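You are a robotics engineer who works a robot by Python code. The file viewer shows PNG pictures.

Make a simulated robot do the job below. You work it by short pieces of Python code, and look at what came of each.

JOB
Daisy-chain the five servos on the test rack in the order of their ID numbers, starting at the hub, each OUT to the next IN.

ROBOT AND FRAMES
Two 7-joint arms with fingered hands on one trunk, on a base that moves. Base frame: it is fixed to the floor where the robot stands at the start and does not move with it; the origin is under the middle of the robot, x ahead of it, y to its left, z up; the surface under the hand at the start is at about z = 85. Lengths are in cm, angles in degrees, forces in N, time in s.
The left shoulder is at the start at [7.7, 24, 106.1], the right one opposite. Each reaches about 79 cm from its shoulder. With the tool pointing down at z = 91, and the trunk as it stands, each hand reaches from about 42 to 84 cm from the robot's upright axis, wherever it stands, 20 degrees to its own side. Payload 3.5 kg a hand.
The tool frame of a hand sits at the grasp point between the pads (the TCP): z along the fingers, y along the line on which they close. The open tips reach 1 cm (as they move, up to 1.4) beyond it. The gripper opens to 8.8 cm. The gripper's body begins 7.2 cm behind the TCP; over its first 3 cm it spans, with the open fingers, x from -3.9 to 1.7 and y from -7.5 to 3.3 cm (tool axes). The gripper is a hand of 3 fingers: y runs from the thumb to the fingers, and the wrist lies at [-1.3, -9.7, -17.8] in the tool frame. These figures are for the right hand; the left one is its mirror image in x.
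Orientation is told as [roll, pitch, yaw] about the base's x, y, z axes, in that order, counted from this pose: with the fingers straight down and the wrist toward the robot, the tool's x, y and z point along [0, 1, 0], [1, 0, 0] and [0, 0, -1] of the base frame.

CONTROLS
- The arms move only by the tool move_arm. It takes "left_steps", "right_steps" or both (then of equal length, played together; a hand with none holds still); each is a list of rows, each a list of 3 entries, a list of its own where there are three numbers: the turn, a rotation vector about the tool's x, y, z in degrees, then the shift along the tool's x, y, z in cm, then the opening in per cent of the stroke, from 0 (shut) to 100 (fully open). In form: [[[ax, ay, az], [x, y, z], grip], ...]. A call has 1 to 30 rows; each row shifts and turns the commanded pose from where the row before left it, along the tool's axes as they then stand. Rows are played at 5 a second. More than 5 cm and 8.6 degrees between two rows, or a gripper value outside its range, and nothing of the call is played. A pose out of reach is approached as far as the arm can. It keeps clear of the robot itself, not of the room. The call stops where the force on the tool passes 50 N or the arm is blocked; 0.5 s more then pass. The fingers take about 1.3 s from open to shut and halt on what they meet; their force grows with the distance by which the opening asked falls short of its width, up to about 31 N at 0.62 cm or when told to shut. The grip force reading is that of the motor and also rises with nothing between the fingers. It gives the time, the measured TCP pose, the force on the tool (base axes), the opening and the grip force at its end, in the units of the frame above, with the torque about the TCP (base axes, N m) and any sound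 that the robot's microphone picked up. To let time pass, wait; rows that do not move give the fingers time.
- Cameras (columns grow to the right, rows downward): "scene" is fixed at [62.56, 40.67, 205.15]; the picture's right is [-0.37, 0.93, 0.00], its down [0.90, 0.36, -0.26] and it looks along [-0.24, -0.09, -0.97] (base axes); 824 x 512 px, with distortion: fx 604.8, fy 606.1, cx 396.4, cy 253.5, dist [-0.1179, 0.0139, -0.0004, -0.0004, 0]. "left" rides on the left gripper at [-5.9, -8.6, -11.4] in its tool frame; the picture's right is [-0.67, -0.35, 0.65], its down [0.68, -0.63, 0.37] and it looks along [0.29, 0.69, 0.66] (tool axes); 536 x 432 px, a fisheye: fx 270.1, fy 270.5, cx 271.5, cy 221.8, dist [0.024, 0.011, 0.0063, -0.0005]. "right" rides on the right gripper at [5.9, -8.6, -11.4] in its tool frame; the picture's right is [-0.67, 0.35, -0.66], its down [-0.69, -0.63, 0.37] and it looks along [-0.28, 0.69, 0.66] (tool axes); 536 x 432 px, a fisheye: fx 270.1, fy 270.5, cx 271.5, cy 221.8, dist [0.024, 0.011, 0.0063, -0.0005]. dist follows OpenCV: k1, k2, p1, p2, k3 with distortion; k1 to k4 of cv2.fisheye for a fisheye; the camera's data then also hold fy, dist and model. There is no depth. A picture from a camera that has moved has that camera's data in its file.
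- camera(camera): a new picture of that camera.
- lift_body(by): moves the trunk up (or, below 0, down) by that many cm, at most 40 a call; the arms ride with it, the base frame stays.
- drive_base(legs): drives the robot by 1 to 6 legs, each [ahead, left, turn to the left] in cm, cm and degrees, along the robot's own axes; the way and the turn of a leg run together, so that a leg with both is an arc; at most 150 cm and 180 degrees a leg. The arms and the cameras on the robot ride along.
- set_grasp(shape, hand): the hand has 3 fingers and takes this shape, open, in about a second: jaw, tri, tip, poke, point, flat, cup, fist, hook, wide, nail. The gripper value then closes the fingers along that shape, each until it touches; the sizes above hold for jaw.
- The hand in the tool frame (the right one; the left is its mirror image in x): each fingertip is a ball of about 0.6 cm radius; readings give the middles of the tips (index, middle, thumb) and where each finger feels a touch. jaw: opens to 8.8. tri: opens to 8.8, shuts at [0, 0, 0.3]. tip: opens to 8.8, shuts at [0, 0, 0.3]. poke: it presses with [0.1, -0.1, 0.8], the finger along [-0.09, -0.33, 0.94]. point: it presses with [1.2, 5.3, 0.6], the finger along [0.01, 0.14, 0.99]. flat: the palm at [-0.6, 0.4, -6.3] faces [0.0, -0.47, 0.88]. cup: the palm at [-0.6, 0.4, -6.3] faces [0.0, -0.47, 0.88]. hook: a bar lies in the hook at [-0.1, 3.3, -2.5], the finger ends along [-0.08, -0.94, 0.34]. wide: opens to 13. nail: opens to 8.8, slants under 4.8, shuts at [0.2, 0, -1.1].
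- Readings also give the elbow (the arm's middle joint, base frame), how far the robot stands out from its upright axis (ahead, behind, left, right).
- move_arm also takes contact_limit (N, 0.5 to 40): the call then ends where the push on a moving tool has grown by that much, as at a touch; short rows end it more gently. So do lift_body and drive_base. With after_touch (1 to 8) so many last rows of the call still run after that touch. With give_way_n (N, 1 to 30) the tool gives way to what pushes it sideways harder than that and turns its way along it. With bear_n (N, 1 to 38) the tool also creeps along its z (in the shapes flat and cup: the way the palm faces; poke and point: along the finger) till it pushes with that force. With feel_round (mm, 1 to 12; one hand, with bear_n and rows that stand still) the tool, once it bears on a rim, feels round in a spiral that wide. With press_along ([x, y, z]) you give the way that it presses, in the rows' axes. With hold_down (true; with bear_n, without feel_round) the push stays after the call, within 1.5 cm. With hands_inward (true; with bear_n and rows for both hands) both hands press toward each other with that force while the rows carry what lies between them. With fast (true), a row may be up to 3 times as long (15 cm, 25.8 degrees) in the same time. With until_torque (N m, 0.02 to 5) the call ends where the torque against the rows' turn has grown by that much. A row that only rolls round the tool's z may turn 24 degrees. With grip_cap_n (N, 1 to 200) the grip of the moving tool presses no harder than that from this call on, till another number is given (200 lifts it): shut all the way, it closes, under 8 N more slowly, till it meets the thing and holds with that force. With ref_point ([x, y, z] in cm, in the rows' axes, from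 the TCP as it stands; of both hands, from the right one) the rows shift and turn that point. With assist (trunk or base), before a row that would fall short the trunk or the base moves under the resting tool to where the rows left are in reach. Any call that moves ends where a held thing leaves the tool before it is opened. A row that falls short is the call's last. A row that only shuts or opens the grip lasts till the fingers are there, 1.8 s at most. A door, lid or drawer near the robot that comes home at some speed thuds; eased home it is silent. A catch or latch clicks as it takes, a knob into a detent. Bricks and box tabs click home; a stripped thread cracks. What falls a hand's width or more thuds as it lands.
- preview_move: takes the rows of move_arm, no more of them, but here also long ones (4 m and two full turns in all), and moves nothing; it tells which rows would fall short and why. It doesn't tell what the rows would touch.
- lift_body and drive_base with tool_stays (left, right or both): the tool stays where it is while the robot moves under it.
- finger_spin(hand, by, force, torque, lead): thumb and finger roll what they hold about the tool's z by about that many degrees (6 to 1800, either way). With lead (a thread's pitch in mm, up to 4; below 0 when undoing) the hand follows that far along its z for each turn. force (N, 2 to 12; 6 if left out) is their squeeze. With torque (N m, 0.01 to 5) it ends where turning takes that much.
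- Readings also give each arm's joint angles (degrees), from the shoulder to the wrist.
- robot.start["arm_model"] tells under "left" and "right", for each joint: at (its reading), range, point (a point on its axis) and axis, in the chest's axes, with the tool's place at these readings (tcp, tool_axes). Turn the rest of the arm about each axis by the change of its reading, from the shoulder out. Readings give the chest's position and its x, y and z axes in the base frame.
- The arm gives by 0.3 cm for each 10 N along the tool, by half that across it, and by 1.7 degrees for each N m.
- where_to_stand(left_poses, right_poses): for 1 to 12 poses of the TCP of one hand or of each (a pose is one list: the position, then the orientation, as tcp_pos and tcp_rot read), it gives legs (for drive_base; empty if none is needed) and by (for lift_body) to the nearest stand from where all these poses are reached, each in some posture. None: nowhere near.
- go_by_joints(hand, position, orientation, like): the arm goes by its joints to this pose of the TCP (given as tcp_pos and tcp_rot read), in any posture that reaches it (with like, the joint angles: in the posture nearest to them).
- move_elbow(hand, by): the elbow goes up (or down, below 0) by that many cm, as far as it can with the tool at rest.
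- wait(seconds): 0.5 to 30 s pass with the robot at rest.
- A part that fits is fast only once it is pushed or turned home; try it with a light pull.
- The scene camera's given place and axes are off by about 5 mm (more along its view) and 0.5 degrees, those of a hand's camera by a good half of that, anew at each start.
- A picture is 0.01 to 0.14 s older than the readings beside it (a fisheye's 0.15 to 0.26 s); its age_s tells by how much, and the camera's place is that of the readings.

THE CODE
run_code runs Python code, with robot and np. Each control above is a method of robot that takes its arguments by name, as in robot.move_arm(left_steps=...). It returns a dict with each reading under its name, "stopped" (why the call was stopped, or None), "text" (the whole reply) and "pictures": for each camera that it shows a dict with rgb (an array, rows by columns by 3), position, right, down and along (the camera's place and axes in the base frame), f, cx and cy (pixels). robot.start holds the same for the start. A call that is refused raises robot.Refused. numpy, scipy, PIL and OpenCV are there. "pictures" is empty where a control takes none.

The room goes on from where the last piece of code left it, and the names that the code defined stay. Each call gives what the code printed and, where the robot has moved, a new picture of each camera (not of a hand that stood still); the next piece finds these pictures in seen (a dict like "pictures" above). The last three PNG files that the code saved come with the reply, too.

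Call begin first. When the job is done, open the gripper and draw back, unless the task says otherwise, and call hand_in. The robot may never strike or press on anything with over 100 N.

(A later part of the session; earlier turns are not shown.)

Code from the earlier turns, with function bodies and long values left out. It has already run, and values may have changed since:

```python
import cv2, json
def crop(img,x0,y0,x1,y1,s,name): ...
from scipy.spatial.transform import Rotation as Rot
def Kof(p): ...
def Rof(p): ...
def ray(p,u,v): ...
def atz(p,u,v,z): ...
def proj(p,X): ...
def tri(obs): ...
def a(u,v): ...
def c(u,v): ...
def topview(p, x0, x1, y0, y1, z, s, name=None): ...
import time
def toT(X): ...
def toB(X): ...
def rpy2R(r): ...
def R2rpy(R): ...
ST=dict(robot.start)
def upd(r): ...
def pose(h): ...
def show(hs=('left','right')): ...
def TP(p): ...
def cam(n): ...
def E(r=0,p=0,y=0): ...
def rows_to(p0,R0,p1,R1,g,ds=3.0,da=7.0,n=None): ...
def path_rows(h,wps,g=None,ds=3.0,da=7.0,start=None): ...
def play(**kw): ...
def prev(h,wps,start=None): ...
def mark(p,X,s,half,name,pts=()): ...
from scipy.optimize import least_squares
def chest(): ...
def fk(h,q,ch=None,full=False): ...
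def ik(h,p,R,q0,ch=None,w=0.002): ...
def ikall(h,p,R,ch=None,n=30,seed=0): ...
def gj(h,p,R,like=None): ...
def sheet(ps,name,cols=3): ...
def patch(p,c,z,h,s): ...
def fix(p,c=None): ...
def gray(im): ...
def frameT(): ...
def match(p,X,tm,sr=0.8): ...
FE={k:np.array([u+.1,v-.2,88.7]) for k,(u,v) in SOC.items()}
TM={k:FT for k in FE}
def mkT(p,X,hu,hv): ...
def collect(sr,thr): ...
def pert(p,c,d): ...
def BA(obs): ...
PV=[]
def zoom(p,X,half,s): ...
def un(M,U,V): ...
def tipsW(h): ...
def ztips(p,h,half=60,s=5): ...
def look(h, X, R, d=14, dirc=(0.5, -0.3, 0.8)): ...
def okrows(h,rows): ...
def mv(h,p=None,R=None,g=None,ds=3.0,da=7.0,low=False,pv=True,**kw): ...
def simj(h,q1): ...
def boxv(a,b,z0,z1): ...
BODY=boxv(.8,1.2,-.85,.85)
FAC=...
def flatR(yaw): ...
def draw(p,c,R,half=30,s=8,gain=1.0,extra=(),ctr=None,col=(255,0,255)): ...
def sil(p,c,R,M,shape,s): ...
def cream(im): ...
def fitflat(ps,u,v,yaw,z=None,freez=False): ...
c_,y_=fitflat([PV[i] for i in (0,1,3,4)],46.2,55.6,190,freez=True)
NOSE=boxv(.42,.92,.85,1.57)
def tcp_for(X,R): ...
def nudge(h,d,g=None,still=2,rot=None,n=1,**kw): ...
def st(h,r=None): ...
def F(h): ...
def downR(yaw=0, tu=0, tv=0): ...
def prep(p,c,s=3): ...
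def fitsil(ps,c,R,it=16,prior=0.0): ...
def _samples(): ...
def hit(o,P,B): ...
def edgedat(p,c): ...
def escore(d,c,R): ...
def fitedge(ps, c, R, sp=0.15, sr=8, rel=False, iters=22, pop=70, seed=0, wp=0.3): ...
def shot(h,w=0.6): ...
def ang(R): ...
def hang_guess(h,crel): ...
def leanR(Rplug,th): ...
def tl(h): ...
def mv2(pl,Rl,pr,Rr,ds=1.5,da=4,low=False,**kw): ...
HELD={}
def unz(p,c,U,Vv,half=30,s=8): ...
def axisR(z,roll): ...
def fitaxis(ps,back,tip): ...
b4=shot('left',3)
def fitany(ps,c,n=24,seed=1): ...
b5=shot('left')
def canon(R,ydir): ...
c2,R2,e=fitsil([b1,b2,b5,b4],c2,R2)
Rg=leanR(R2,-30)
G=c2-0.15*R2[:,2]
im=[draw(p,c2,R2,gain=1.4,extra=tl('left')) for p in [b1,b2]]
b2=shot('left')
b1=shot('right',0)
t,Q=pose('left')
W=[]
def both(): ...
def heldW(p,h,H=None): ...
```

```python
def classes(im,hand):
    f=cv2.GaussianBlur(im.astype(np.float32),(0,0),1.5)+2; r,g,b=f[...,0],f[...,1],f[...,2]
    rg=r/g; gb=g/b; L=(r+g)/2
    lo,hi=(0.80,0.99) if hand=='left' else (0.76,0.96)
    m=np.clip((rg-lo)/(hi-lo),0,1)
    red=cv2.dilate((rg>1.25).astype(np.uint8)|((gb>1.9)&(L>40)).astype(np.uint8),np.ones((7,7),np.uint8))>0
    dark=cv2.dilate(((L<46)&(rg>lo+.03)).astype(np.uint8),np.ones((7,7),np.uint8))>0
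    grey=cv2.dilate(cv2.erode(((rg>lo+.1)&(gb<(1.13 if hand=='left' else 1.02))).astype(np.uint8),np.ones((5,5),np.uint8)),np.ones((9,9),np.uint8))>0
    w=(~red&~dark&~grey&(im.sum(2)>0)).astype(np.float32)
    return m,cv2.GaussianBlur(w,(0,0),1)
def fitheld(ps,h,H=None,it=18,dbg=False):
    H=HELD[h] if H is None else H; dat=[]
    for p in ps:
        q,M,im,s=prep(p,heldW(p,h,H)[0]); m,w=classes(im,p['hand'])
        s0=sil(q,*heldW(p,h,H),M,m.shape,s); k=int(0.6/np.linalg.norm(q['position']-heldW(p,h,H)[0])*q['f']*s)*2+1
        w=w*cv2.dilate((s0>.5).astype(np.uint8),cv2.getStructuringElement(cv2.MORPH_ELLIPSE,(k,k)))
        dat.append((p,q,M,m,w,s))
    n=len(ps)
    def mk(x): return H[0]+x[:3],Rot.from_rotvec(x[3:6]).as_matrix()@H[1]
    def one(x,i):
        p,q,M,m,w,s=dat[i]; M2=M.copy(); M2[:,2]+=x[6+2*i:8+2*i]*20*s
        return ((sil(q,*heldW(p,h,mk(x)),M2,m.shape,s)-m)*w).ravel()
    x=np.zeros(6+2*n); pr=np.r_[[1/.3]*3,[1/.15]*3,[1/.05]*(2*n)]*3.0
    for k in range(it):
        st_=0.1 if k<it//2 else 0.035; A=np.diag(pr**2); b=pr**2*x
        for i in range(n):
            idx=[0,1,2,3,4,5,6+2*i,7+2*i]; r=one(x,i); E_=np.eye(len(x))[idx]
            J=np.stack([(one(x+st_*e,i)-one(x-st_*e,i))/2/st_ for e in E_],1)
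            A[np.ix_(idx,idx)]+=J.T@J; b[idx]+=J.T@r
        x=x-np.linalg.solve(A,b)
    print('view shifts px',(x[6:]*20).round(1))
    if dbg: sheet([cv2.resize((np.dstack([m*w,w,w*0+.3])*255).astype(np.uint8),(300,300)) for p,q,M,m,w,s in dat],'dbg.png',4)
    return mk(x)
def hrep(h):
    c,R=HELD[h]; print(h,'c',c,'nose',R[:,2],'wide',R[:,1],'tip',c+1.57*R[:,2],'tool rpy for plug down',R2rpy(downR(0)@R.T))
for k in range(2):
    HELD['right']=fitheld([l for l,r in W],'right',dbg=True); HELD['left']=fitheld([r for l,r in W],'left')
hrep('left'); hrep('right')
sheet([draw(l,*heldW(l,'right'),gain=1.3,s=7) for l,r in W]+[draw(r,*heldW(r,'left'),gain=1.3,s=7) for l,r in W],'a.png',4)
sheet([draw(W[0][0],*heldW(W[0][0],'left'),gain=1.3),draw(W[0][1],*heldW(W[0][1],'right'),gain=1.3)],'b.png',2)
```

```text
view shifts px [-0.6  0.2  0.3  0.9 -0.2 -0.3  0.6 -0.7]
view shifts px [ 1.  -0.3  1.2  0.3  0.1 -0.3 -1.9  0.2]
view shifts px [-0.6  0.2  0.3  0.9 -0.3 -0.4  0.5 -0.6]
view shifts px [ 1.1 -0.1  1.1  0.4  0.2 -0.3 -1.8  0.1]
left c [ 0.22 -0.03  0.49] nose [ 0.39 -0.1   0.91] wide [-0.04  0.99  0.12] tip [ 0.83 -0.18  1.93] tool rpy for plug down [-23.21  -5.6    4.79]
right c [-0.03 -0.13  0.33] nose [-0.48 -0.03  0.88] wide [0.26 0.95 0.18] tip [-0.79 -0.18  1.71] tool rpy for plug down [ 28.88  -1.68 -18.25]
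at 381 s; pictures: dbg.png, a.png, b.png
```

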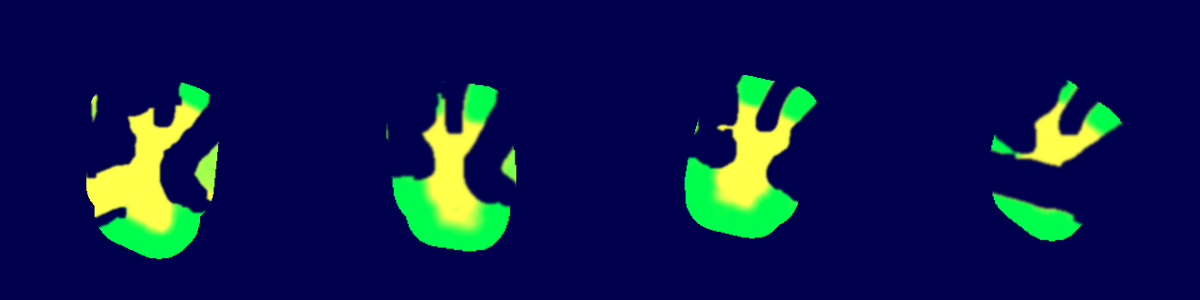

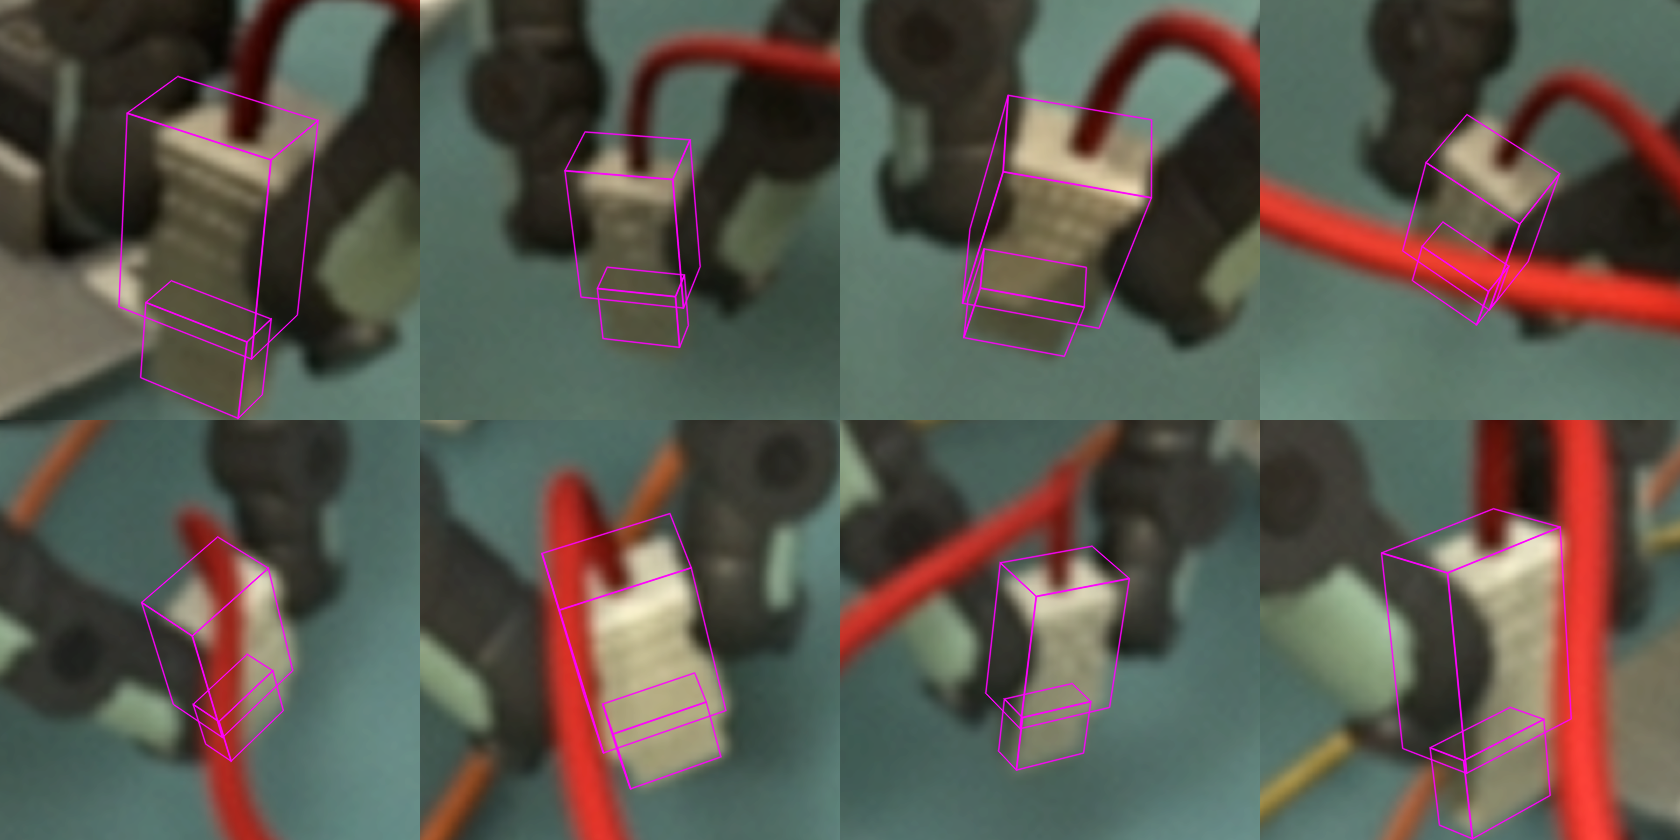

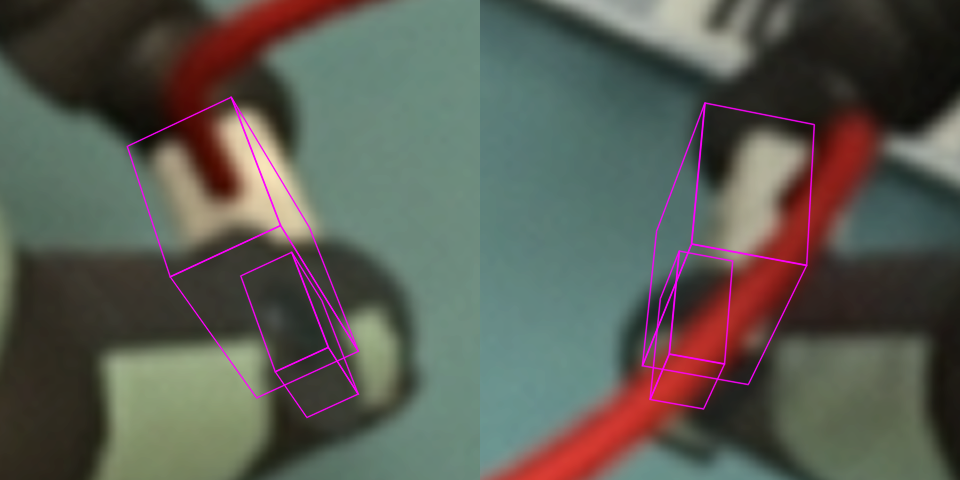

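```python
from scipy.ndimage import distance_transform_edt
def faces(q,c,R,M,shape,s,BN=None,sig=0.85):
    BD,NS=BN or (BODY,NOSE); o=R.T@(q['position']-c)
    order=[(0,BD),(1,NS)] if o[2]>BD[:,2].max() else [(1,NS),(0,BD)]
    out=np.zeros((12,)+shape,np.float32)
    for bi,B in order:
        uv=proj(q,c+B@R.T)*s+M[:,2]; ms=[]
        for fi,(f,n) in enumerate(FAC):
            if np.array(n)@(o-B[f[0]])<=0 or (bi==1 and fi==0): continue
            P=uv[list(f)]; ctr=P.mean(0); d=np.full(shape,1e3,np.float32)
            yy,xx=GRID(shape)
            for a in range(4):
                e=P[(a+1)%4]-P[a]; nn=np.array([-e[1],e[0]])/(np.linalg.norm(e)+1e-9)
                if nn@(ctr-P[a])<0: nn=-nn
                d=np.minimum(d,(xx-np.float32(P[a,0]))*np.float32(nn[0])+(yy-np.float32(P[a,1]))*np.float32(nn[1]))
            ms.append((bi*6+fi,np.clip(d+.5,0,1)))
        if not ms: continue
        tot=sum(m for _,m in ms); nrm=np.maximum(tot,1); out*=(1-tot/nrm)
        for k,m in ms: out[k]+=m/nrm
    return np.stack([cv2.GaussianBlur(o_,(0,0),sig*s) if o_.any() else o_ for o_ in out])
_G={}
def GRID(shape):
    if shape not in _G: _G[shape]=tuple(a.astype(np.float32) for a in np.mgrid[:shape[0],:shape[1]])
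    return _G[shape]
class View:
    def __init__(v,p,c,s=2,dk=44):
        v.p=p; v.q=fix(p); v.s=s; half=int(2.4/np.linalg.norm(v.q['position']-c)*v.q['f'])+5
        im,v.M=zoom(v.q,c,half,s); v.im=im.astype(np.float32); v.shape=im.shape[:2]
        f=cv2.GaussianBlur(v.im,(0,0),1)+2; rg=f[...,0]/f[...,1]; gb=f[...,1]/f[...,2]; L=f[...,:2].mean(2)
        red=(rg>1.27)|((gb>1.9)&(L>40)); dark=(L<dk)&(rg>0.85)
        v.w0=1-cv2.dilate(red.astype(np.uint8),np.ones((7,7),np.uint8)).astype(np.float32); v.w0*=im.sum(2)>0
        v.dark=cv2.dilate(dark.astype(np.uint8),np.ones((7,7),np.uint8))>0
    def F(v,c,R,sh,BN=None):
        M=v.M.copy(); M[:,2]+=np.array(sh)*v.s; return faces(v.q,c,R,M,v.shape,v.s,BN)
    def upd(v,Fm,margin):
        S=Fm.sum(0); ins=distance_transform_edt(S<.5)<margin*v.s
        dd,idx=distance_transform_edt(ins,return_indices=True)
        v.bg=cv2.GaussianBlur(cv2.GaussianBlur(v.im,(0,0),1)[idx[0],idx[1]],(0,0),1.5)
        w=v.w0*ins*(~v.dark); A=Fm.reshape(12,-1).T; y=(v.im-(1-S)[...,None]*v.bg).reshape(-1,3); ww=w.ravel().copy()
        for k in range(3):
            v.col=np.linalg.solve((A.T*ww)@A+0.5*np.eye(12),(A.T*ww)@y+0.5*np.array([110,100,75.]))
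            r=np.linalg.norm(A@v.col-y,axis=1); ww=w.ravel()/(1+(r/22)**2)
        v.w=np.sqrt(ww).reshape(v.shape)[...,None]
    def pred(v,Fm): return np.tensordot(Fm,v.col,(0,0))+(1-Fm.sum(0))[...,None]*v.bg
    def res(v,Fm): return ((v.pred(Fm)-v.im)*v.w).ravel()/60
def fitpho(ps,c,R,rel=None,it=10,shp=1.0,dims=None,sp=.3,sr=10,quiet=False):
    Wd=lambda p,a,B:(a,B) if rel is None else (p['tools'][rel][0]+p['tools'][rel][1]@a,p['tools'][rel][1]@B)
    vs=[View(p,Wd(p,c,R)[0]) for p in ps]; n=len(ps); nd=0 if dims is None else 6
    x=np.zeros(6+nd+2*n); pr=np.r_[[1/sp]*3,[1/np.radians(sr)]*3,[1/.2]*nd,[20/shp]*(2*n)]
    def mk(x): return c+x[:3],Rot.from_rotvec(x[3:6]).as_matrix()@R
    def BN(x):
        if dims is None: return None
        d=dims+x[6:12]; return boxv(d[0],d[1],-d[2]/2,d[2]/2),boxv(d[3],d[4],d[2]/2,d[2]/2+d[5])
    Fi=lambda x,i: vs[i].F(*Wd(ps[i],*mk(x)),x[6+nd+2*i:8+nd+2*i]*20,BN(x))
    for k in range(it):
        A=np.diag(pr**2); b=pr**2*x; st_=0.06 if k<it//2 else 0.025
        for i,v in enumerate(vs):
            Fm=Fi(x,i); v.upd(Fm,4 if k<it//2 else 2.7); r=v.res(Fm)
            idx=list(range(6+nd))+[6+nd+2*i,7+nd+2*i]
            J=np.stack([(v.res(Fi(x+st_*e,i))-v.res(Fi(x-st_*e,i)))/2/st_ for e in np.eye(len(x))[idx]],1)
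            A[np.ix_(idx,idx)]+=J.T@J; b[idx]+=J.T@r
        x=x-1.4*np.linalg.solve(A,b)
    if not quiet: print('shifts',(x[6+nd:]*20).round(1), '' if dims is None else dims+x[6:12])
    return mk(x)
t0=time.time()
o=fitpho([PV[i] for i in (0,1,3,4)],c_,flatR(y_),dims=np.array([.8,1.2,1.7,.42,.92,.72])); print(o,time.time()-t0)
o=fitpho([b5,b4],np.array([44.74,42.02,93.61]),R2,dims=np.array([.8,1.2,1.7,.42,.92,.72])); print(o)
```

```text
shifts [ 1.   0.3  0.6 -1.8 -0.7  0.7 -1.   0.1] [0.68 1.2  1.7  0.35 0.95 0.73]
(array([46.26, 55.61, 85.14]), array([[-0.  , -0.17, -0.98],
       [-0.  ,  0.98, -0.17],
       [ 1.  ,  0.  , -0.  ]])) 12.457735300064087
shifts [-0.2 -0.3  0.2  0.6] [0.78 1.18 1.62 0.43 0.98 0.75]
(array([44.71, 41.9 , 93.5 ]), array([[ 0.25,  0.96, -0.12],
       [ 0.79, -0.27, -0.55],
       [-0.56,  0.04, -0.83]]))
at 381 s; pictures: none, as the robot has not moved
```

```python
BODY=boxv(.72,1.2,-.84,.84); NOSE=boxv(.39,.95,.84,1.58); SP,SD,SN=_samples(); TIPL=1.58
def nominal(th): return Rot.from_rotvec([0,-np.radians(th),0]).as_matrix()
HELD['right']=(np.array([-.03,-.2,.42]),nominal(30)); HELD['left']=(np.array([.1,-.1,.55]),nominal(-27))
for k in range(2):
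    HELD['right']=fitpho([l for l,r in W]+[W[2][1]],*HELD['right'],rel='right'); HELD['left']=fitpho([r for l,r in W]+[W[0][0]],*HELD['left'],rel='left')
    hrep('left'); hrep('right')
sheet([draw(l,*heldW(l,'right'),gain=1.3,s=7) for l,r in W]+[draw(r,*heldW(r,'left'),gain=1.3,s=7) for l,r in W],'a.png',4)
sheet([draw(W[0][0],*heldW(W[0][0],'left'),gain=1.3),draw(W[2][1],*heldW(W[2][1],'right'),gain=1.3)],'b.png',2)
```

```text
shifts [ 0.4 -0.1 -0.5  0.9  0.8 -0.4  0.  -1.3 -1.8  0.8] 
shifts [ 0.7 -0.5 -0.3  1.1 -1.3  0.4  1.  -1.  -0.4  0.4] 
left c [ 0.14 -0.04  0.6 ] nose [ 0.53 -0.03  0.85] wide [0.01 1.   0.03] tip [ 0.97 -0.09  1.93] tool rpy for plug down [-32.08  -1.87   0.56]
right c [-0.32 -0.1   0.51] nose [-0.49 -0.03  0.87] wide [0.04 1.   0.06] tip [-1.09 -0.15  1.88] tool rpy for plug down [29.62 -1.92 -3.45]
shifts [ 0.  -0.6 -0.5  0.8  2.   0.7 -0.8 -1.  -0.5 -0.1] 
shifts [ 0.6 -0.4 -0.3  1.1 -1.3  0.4  1.  -1.  -0.3  0.4] 
left c [ 0.14 -0.03  0.6 ] nose [ 0.53 -0.03  0.85] wide [0.   1.   0.04] tip [ 0.98 -0.08  1.93] tool rpy for plug down [-32.12  -1.76   1.08]
right c [-0.5  -0.    0.55] nose [-0.5  -0.01  0.87] wide [0.11 0.99 0.07] tip [-1.28 -0.02  1.91] tool rpy for plug down [29.88 -0.52 -7.37]
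at 381 s; pictures: a.png, b.png
```

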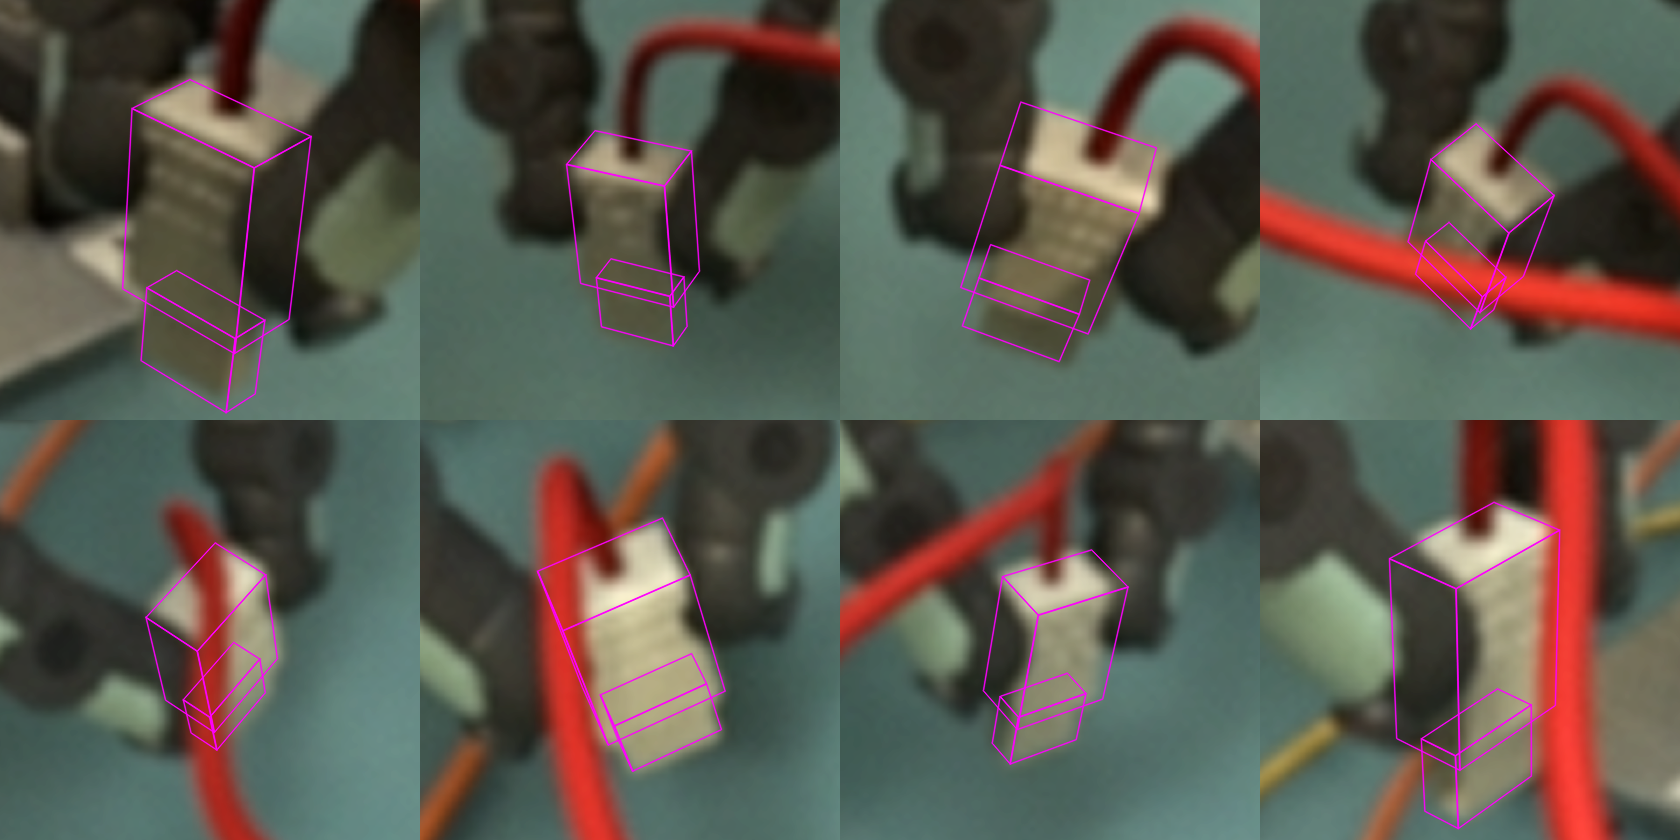

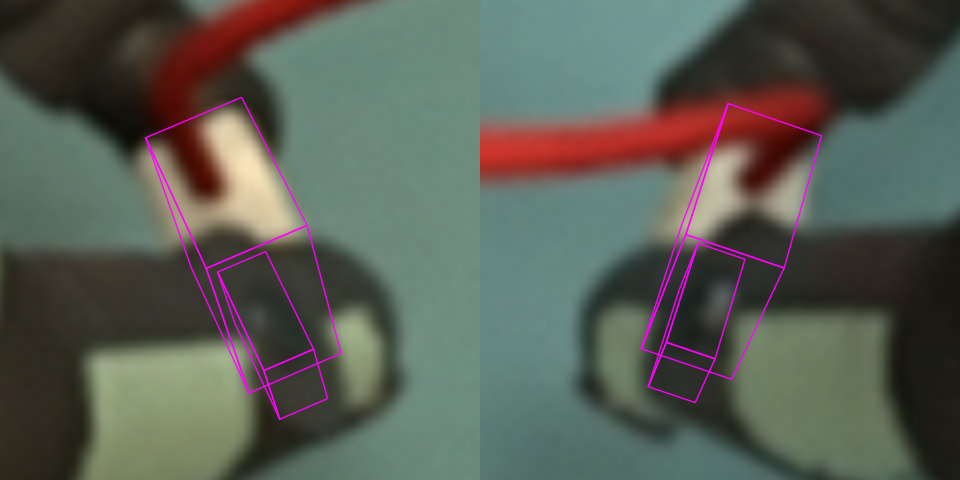

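```python
HELD['right']=(np.array([-.33,-.1,.5]),Rot.from_euler('z',0).as_matrix()@(E(29.7,-1.2,-4).T@downR(0)))
hrep('right')
SYAW=0.6; ZS=88.61
def sockR(): return downR(SYAW)
def tool_for_plug(h,tip,Rp=None):
    Rp=sockR() if Rp is None else Rp; c,R=HELD[h]; Q=Rp@R.T
    return np.array(tip,float)-Q@(c+TIPL*R[:,2]),Q
def above(k,h): return np.array([FE[k][0],FE[k][1],ZS+h])
def pnp(p,quiet=False,sr=0.5):
    q=fix(p); ob=[]
    for k,X in FE.items():
        if np.linalg.norm(X-q['position'])>34: continue
        m=match(q,X,TM[k],sr)
        if m and m[0]>(0.68 if k[0]!='L' else 0.88): ob.append((k,X,m[2]))
    if len(ob)<2: print('pnp: few features',len(ob)); return q
    P=np.array([o[1] for o in ob]); U=np.array([o[2] for o in ob])
    def f(d): return np.r_[((proj(pert(q,None,d),P)-U)/0.25).ravel(),d/np.array([.1]*3+[.15]*3)]
    s=least_squares(f,np.zeros(6),loss='soft_l1')
    if not quiet: print('pnp',p['hand'],[o[0] for o in ob],s.x,'rms',np.sqrt((s.fun[:-6]**2).mean()).round(2)*.25)
    out=pert(q,None,s.x); out['d']=s.x; return out
mv2([47,48,96],E(-31,0,0),[50,39,96],E(30,0,0))
pr,Qr=tool_for_plug('right',above('oh',5)); mv2([62,56,96],E(-31,0,0),pr,Qr)
pr,Qr=tool_for_plug('right',above('oh',1.0)); mv2([63,56.5,90],E(-31,0,0),pr,Qr,ds=0.6,low=True)
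l=shot('left'); r=shot('right',0); st('left'); st('right')
def sockL(k): 
    X=FE[k]; return np.array([X+[a*.59,b*.31,0] for a,b in((1,1),(1,-1),(-1,-1),(-1,1),(1,1))])
lq,rq=pnp(l),pnp(r)
sheet([draw(p,*heldW(p,'right'),gain=1.3,half=40,s=7,extra=[sockL('oh')]) for p in (lq,rq)],'a.png',2)
```

```text
right c [-0.33 -0.1   0.5 ] nose [-0.5  -0.02  0.87] wide [0.05 1.   0.05] tip [-1.11 -0.13  1.86] tool rpy for plug down [29.7 -1.2 -4. ]
[62.64 56.61 90.05] [-31.2   0.4   0. ] F [-0.4  -0.15 -0.6 ] open 0.81 g 8.0 tips [-0.09  0.81  0.32 -0.07 -1.18  0.27] []
[67.66 46.86 91.82] [29.6 -1.3 -3.5] F [ 0.02 -0.45  0.4 ] open 0.13 g 8.0 tips [ 0.21  0.84  0.39 -0.05 -1.01  0.31] []
pnp left ['i1', 'o1', 'L1', 'LH', 'L4'] [-0.    0.04  0.01 -0.01 -0.05 -0.01] rms 0.0475
pnp right ['i4', 'o4', 'LH', 'L4'] [-0.    0.07 -0.1   0.04 -0.   -0.07] rms 0.055
at 390 s; pictures: scene, right, left, a.png
```

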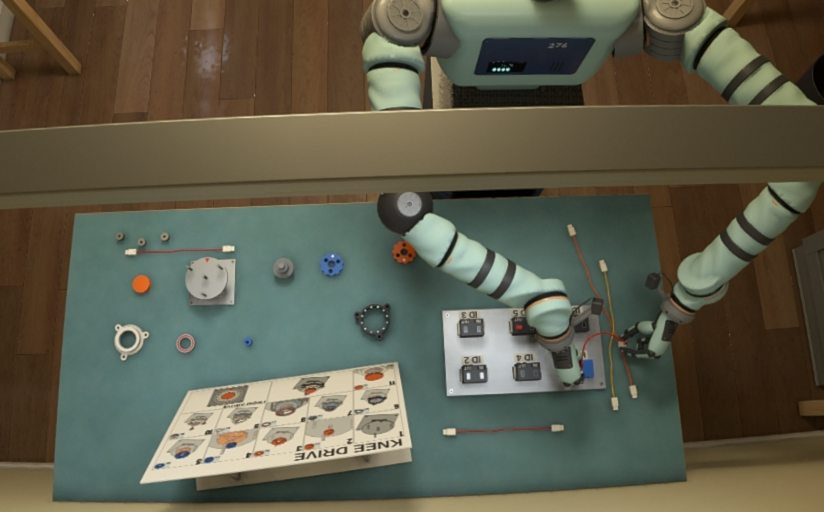

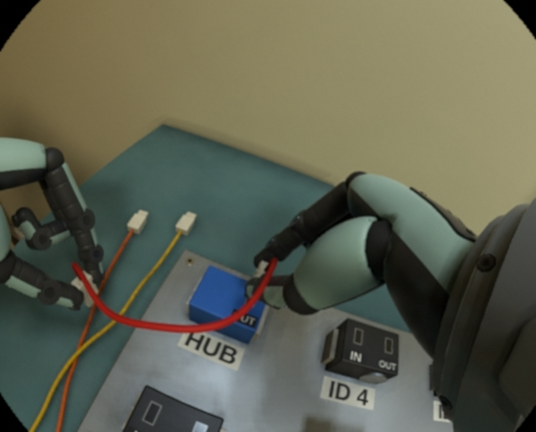

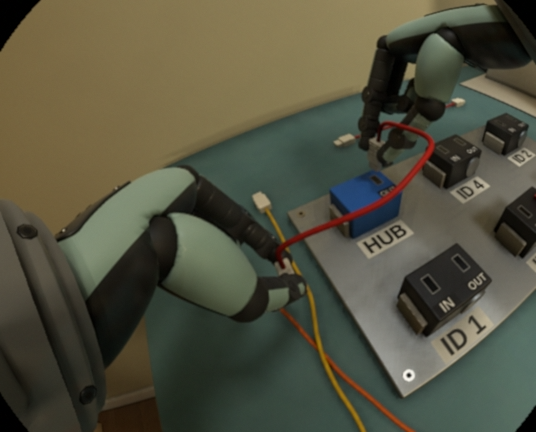

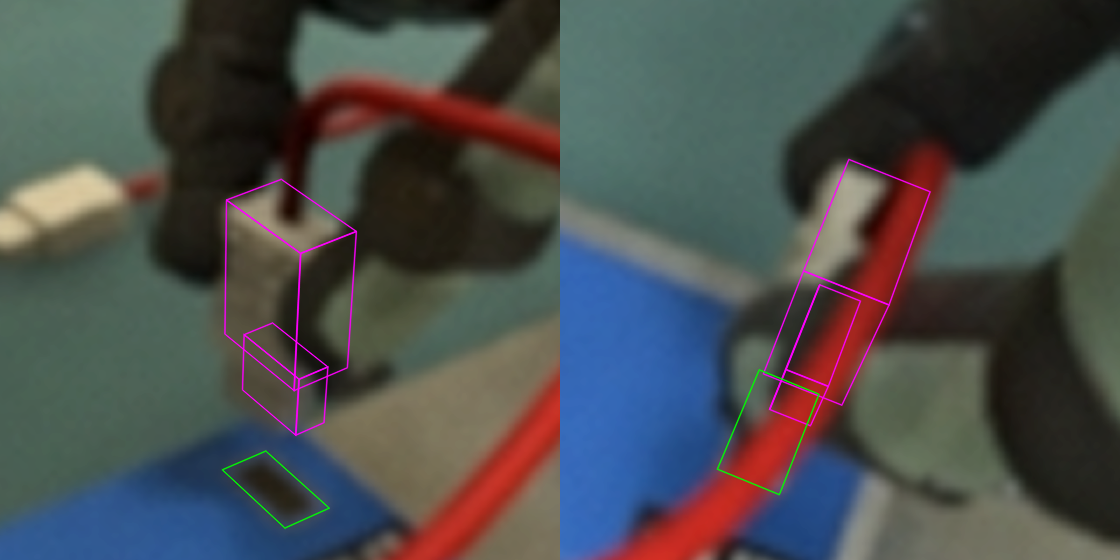

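```python
def toolfix(p,h):
    # tool pose of hand h corrected by the pnp of its own camera
    t,Q=p['tools'][h]; d=p.get('d',np.zeros(6)); return t+d[:3],Rot.from_rotvec(np.radians(d[3:])).as_matrix()@Q
def measure(h,k,l=None,r=None,name='a.png',sr=6,sp=.2,show_=True):
    if l is None: l=shot('left'); r=shot('right',0)
    lq,rq=pnp(l),pnp(r); own=lq if h=='left' else rq
    t,Q=toolfix(own,h); c,R=t+Q@HELD[h][0],Q@HELD[h][1]
    c,R=fitpho([lq,rq],c,R,shp=0.1,sp=sp,sr=sr,it=12,quiet=True)
    tip=c+TIPL*R[:,2]; print('tip-socket',tip-above(k,0),'tilt u,v,yaw',ang(R)-[0,0,SYAW])
    Hn=(Q.T@(c-t),Q.T@R); print('held',Hn[0],R2rpy(downR(0)@Hn[1].T))
    if show_: sheet([draw(p,c,R,gain=1.3,half=36,s=8,extra=[sockL(k)]) for p in (lq,rq)]+[draw(p,c,None,gain=1.6,half=36,s=8) for p in (lq,rq)],name,2)
    return c,R,Hn
c,R,Hn=measure('right','oh',l,r)
```

```text
pnp left ['i1', 'o1', 'L1', 'LH', 'L4'] [-0.    0.04  0.01 -0.01 -0.05 -0.01] rms 0.0475
pnp right ['i4', 'o4', 'LH', 'L4'] [-0.    0.07 -0.1   0.04 -0.   -0.07] rms 0.055
tip-socket [0.04 0.21 0.96] tilt u,v,yaw [6.   1.54 1.61]
held [-0.24 -0.1   0.53] [23.82 -3.42 -5.47]
at 390 s; pictures: a.png
```

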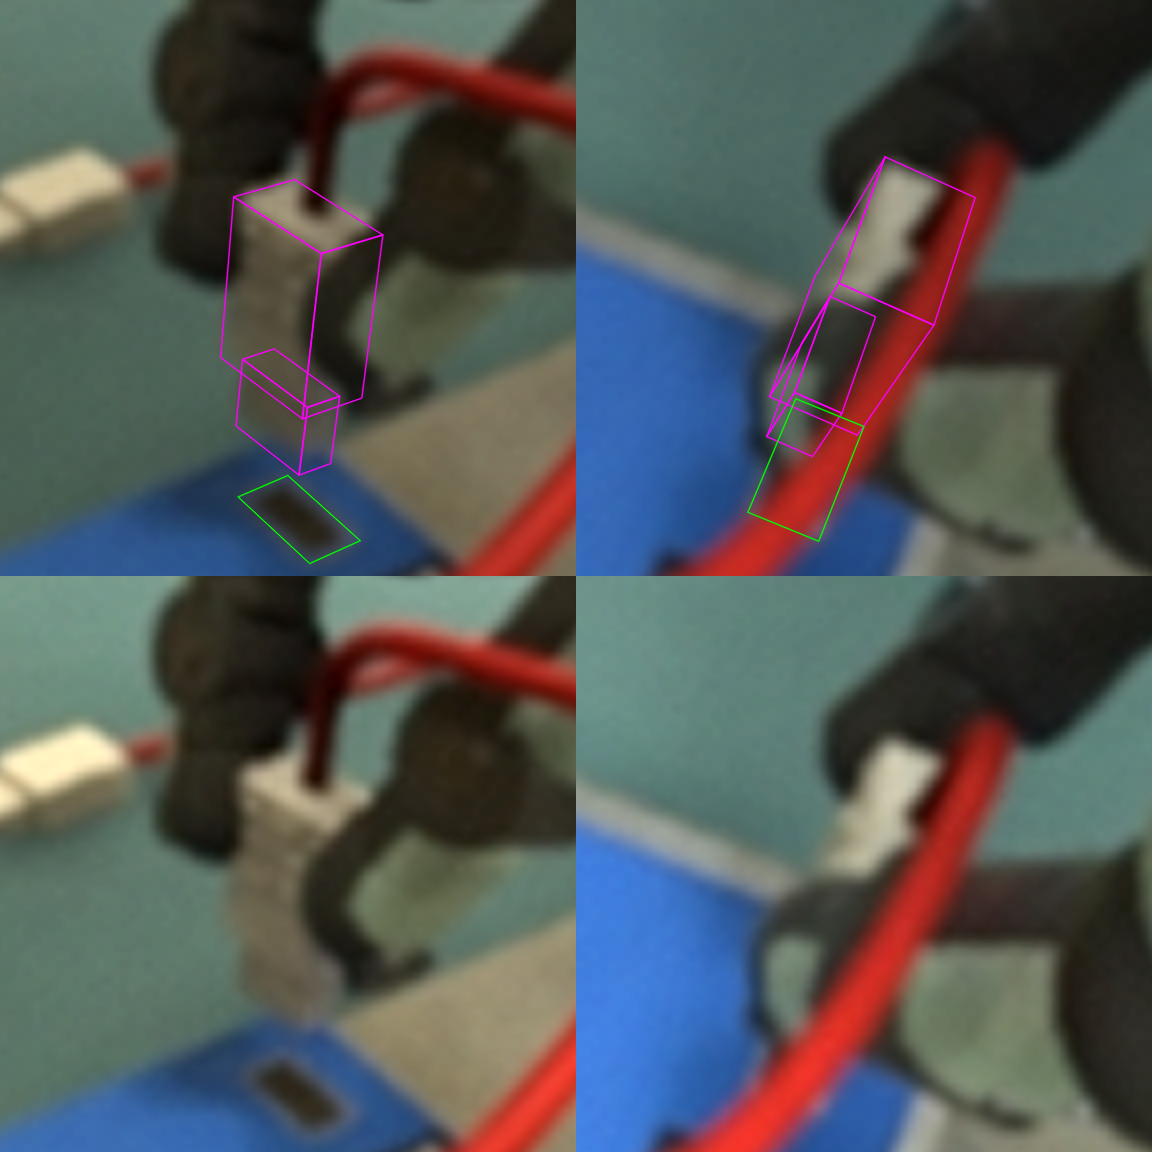

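```python
def adjust(h,d,rot=(0,0,0),n=2,**kw):
    t,Q=pose(h); tip=t+Q@(HELD[h][0]+TIPL*HELD[h][1][:,2]); Rr=Rot.from_rotvec(np.radians(rot)).as_matrix()
    return nudge(h,tip+Rr@(t-tip)-t+np.array(d,float),rot=rot,n=n,**kw)
HELD['right']=Hn
adjust('right',[-.04,-.2,-.65],[-4.5,-1,-1]); st('right')
c,R,Hn=measure('right','oh')
```

```text
[67.58 46.78 91.28] [25.3 -2.5 -4.2] F [ 0.24 -0.47 -0.53] open 0.13 g 8.1 tips [ 0.21  0.84  0.39 -0.05 -1.01  0.31] ['left_touch: [[-0.05, 0.52, 0.25], -, [-0.12, -0.69, 0.19]]', 'right_touch: [[0.08, 0.5, 0.36], -, [-0.09, -0.61, 0.31]]']
pnp left ['i1', 'o1', 'L1', 'LH', 'L4'] [ 0.    0.05  0.03 -0.01 -0.05 -0.  ] rms 0.045
pnp right ['i4', 'o4', 'L4'] [ 0.01 -0.02 -0.02  0.01 -0.02 -0.  ] rms 0.0375
tip-socket [-0.04 -0.02  0.4 ] tilt u,v,yaw [2.15 6.62 0.81]
held [-0.22  0.    0.66] [23.8  -9.31 -5.34]
at 391 s; pictures: scene, right, a.png
```

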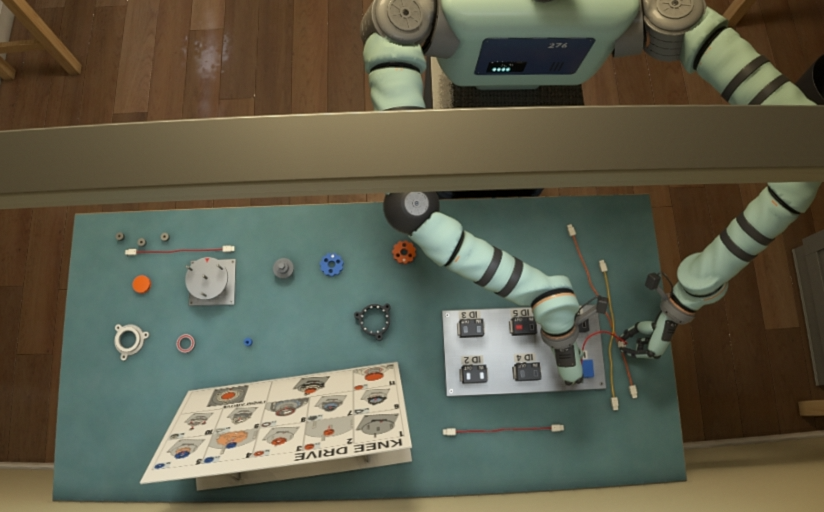

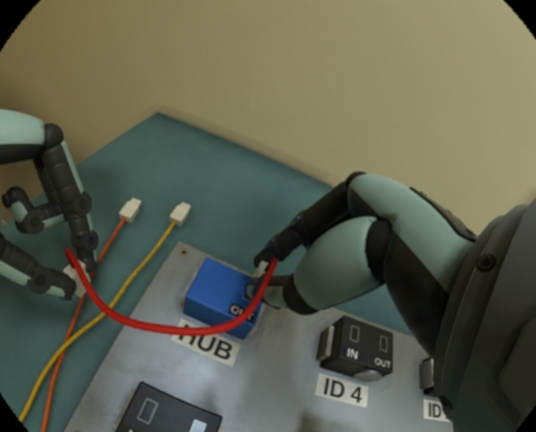

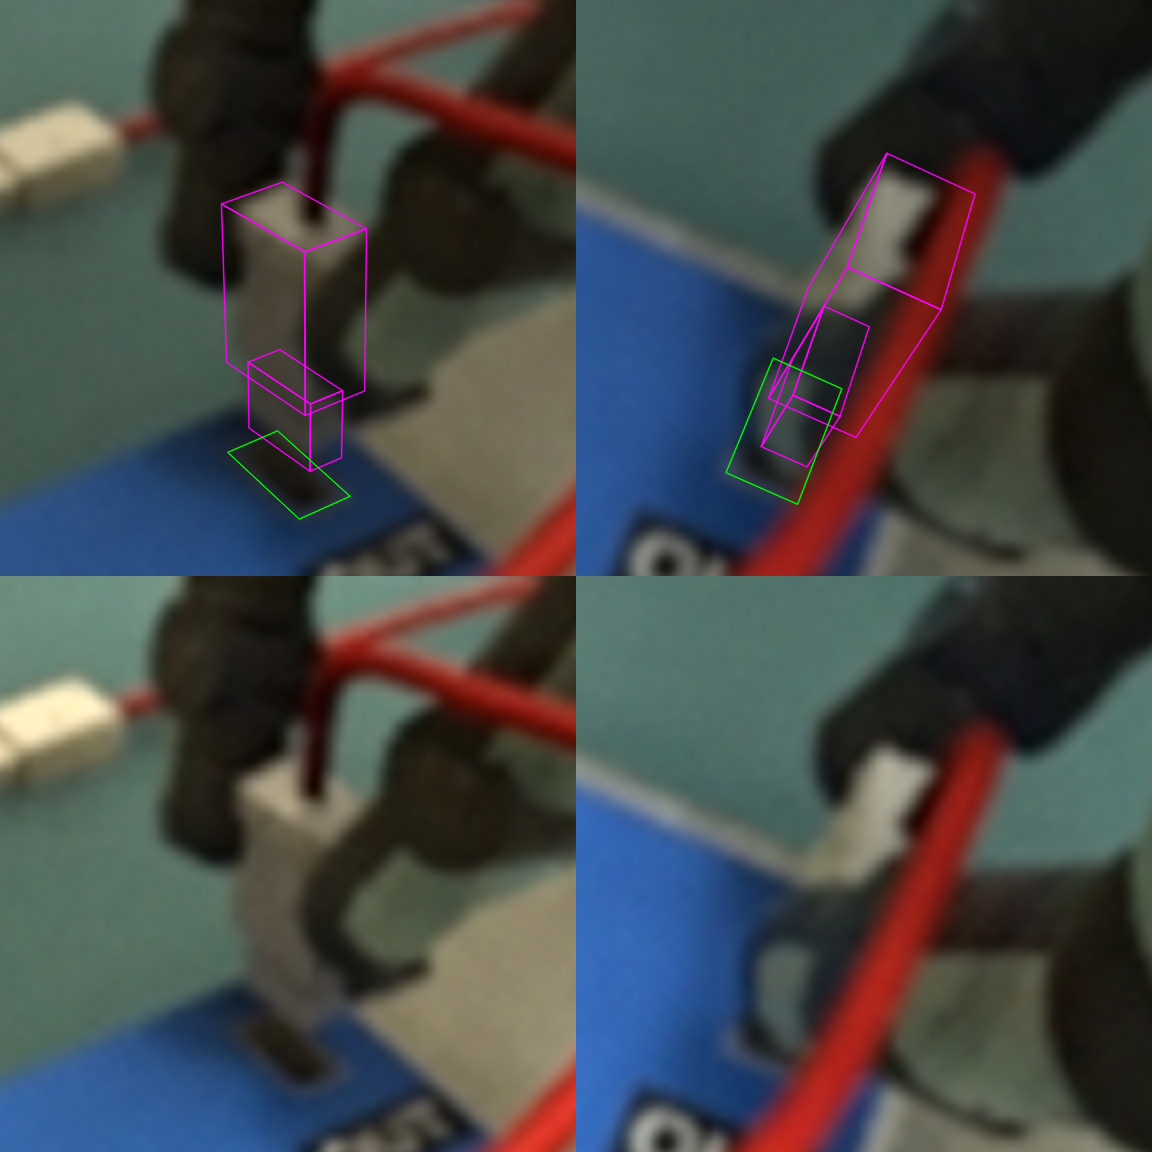

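```python
def extra_lines(): return [l for l in ST['text'].split('\n') if not any(l.startswith(k) for k in ('left_','right_','clock','trunk','robot x','stands','chest','left joints','right joints','stops so'))]
def descend(h,total,step=0.1,fmax=4):
    z=0
    while z<total-1e-6:
        r=nudge(h,[0,0,-step],still=3); z+=step; f=F(h)
        print(round(z,2),pose(h)[0],'F',f,'g',ST[h+'_gripper_force'],extra_lines())
        if r['stopped'] or np.linalg.norm(f)>fmax: break
descend('right',1.1)
l=shot('left'); r=shot('right',0); lq,rq=pnp(l),pnp(r)
def seated(k): return above(k,0.84),sockR()
sheet([draw(p,*seated('oh'),gain=1.3,half=36,s=8) for p in (lq,rq)]+[draw(p,seated('oh')[0],None,gain=1.7,half=36,s=8) for p in (lq,rq)],'a.png',2)
```

```text
0.1 [67.46 46.88 91.16] F [ 0.2  -0.22  0.02] g 8.4 []
0.2 [67.53 46.87 91.14] F [0.15 0.15 0.01] g 8.0 []
0.3 [67.42 46.89 90.89] F [ 0.03  0.35 -0.15] g 7.7 []
0.4 [67.5  46.88 90.84] F [-0.2   0.42  1.01] g 7.9 []
0.5 [67.41 46.97 90.72] F [0.47 0.15 1.09] g 8.2 []
0.6 [67.47 46.93 90.68] F [0.06 0.31 2.03] g 8.1 []
0.7 [67.42 46.93 90.63] F [0.55 0.54 3.51] g 8.1 []
0.8 [67.49 46.95 90.55] F [0.31 0.71 4.27] g 8.3 []
pnp left ['i1', 'o1', 'L1', 'LH', 'L4'] [ 0.07 -0.01  0.02 -0.05 -0.02 -0.06] rms 0.045
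pnp right ['i4', 'o4', 'L4'] [-0.02 -0.03  0.01  0.    0.01 -0.01] rms 0.0475
at 400 s; pictures: scene, right, a.png
```

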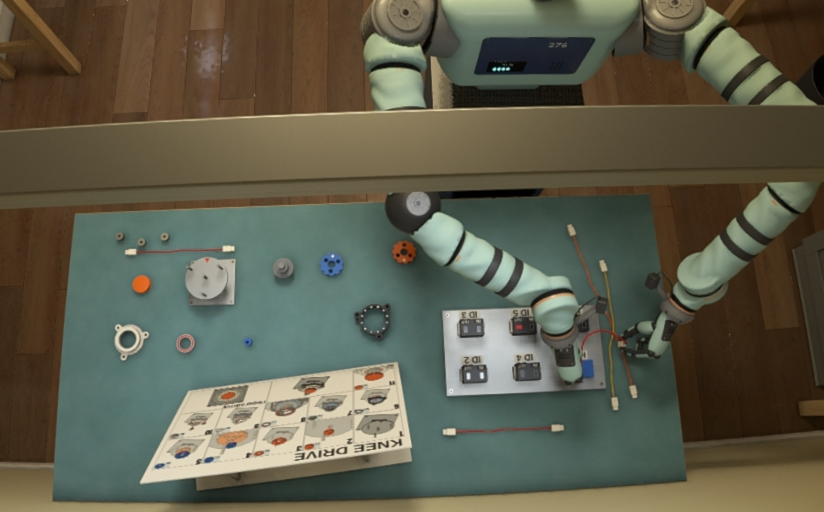

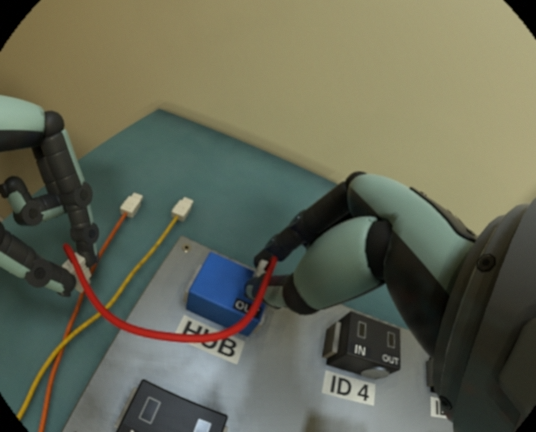

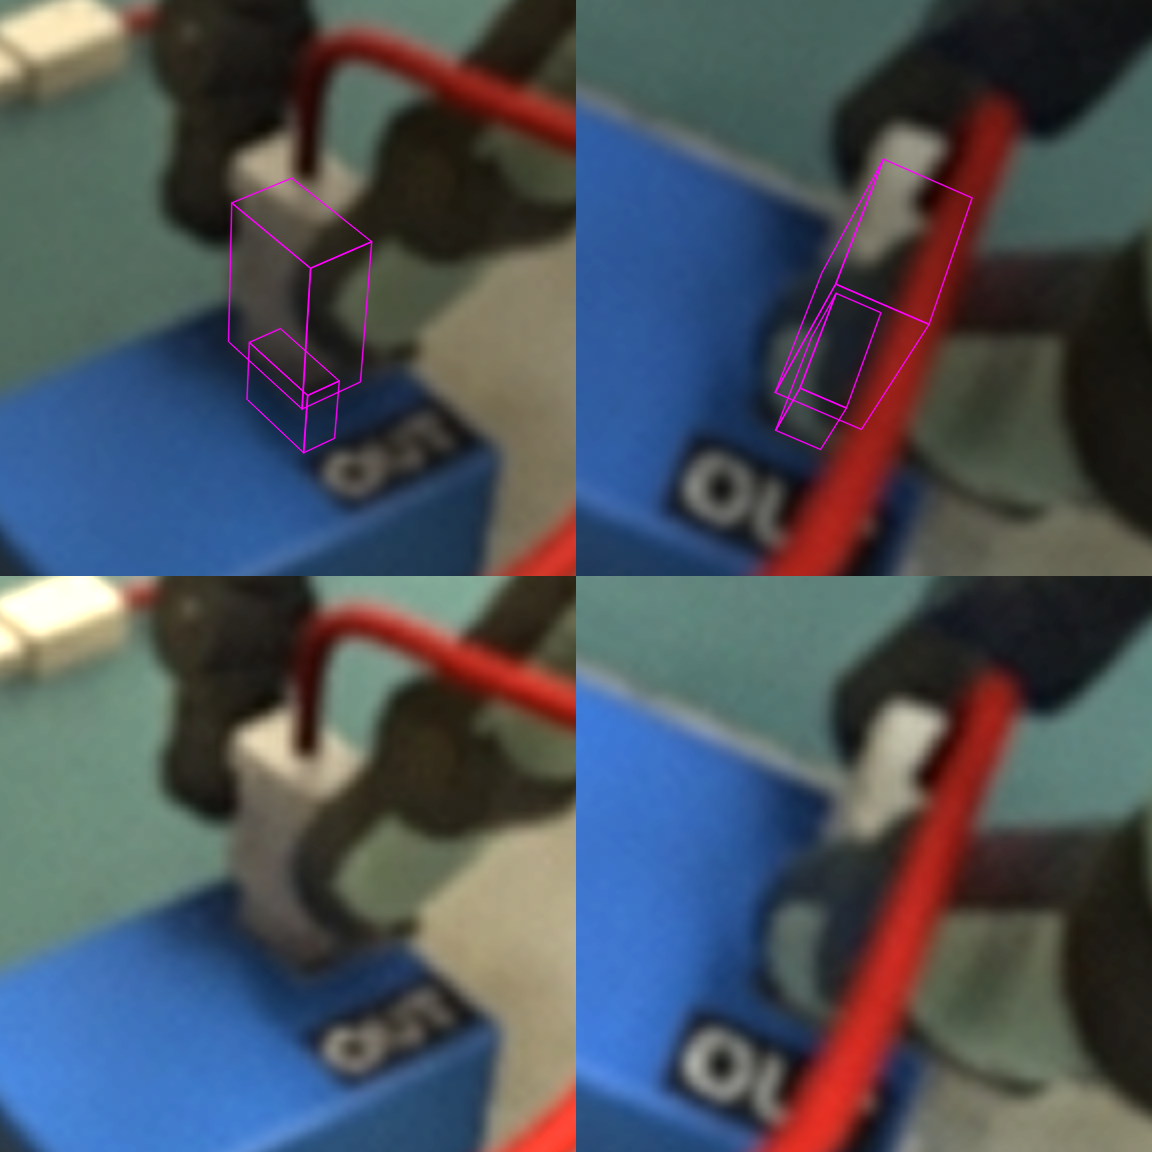

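```python
nudge('right',[0,0,0],still=2,grip_cap_n=12); st('right')
descend('right',0.7,fmax=8)
def look_seat(k,name='a.png'):
    l=shot('left'); r=shot('right',0); lq,rq=pnp(l,True),pnp(r,True)
    sheet([draw(p,*seated(k),gain=1.3,half=36,s=8) for p in (lq,rq)]+[draw(p,seated(k)[0],None,gain=1.7,half=36,s=8) for p in (lq,rq)],name,2)
    return lq,rq
look_seat('oh'); st('right')
```

```text
[67.51 46.95 90.53] [25.3 -2.7 -4.2] F [-0.11  0.47  3.78] open 0.04 g 11.7 tips [ 0.2   0.82  0.48 -0.05 -1.01  0.31] ['left_touch: [[-0.09, 0.51, 0.27], -, [-0.02, -0.77, 0.34]]', 'right_touch: [[0.2, 0.53, 0.42], -, [0.01, -0.73, 0.3]]']
0.1 [67.46 47.04 90.49] F [0.07 0.69 5.57] g 11.6 []
0.2 [67.46 47.07 90.47] F [-0.17  0.03  6.01] g 12.0 []
0.3 [67.44 47.06 90.51] F [-1.26  0.96  7.7 ] g 12.1 []
0.4 [67.3  46.94 90.39] F [-0.75  1.56  9.37] g 12.2 []
[67.3  46.94 90.39] [25.4 -2.8 -4. ] F [-1.95  1.29  9.2 ] open 0.06 g 11.5 tips [ 0.34  0.81  0.48  0.05 -1.02  0.37] []
at 405 s; pictures: scene, a.png
```

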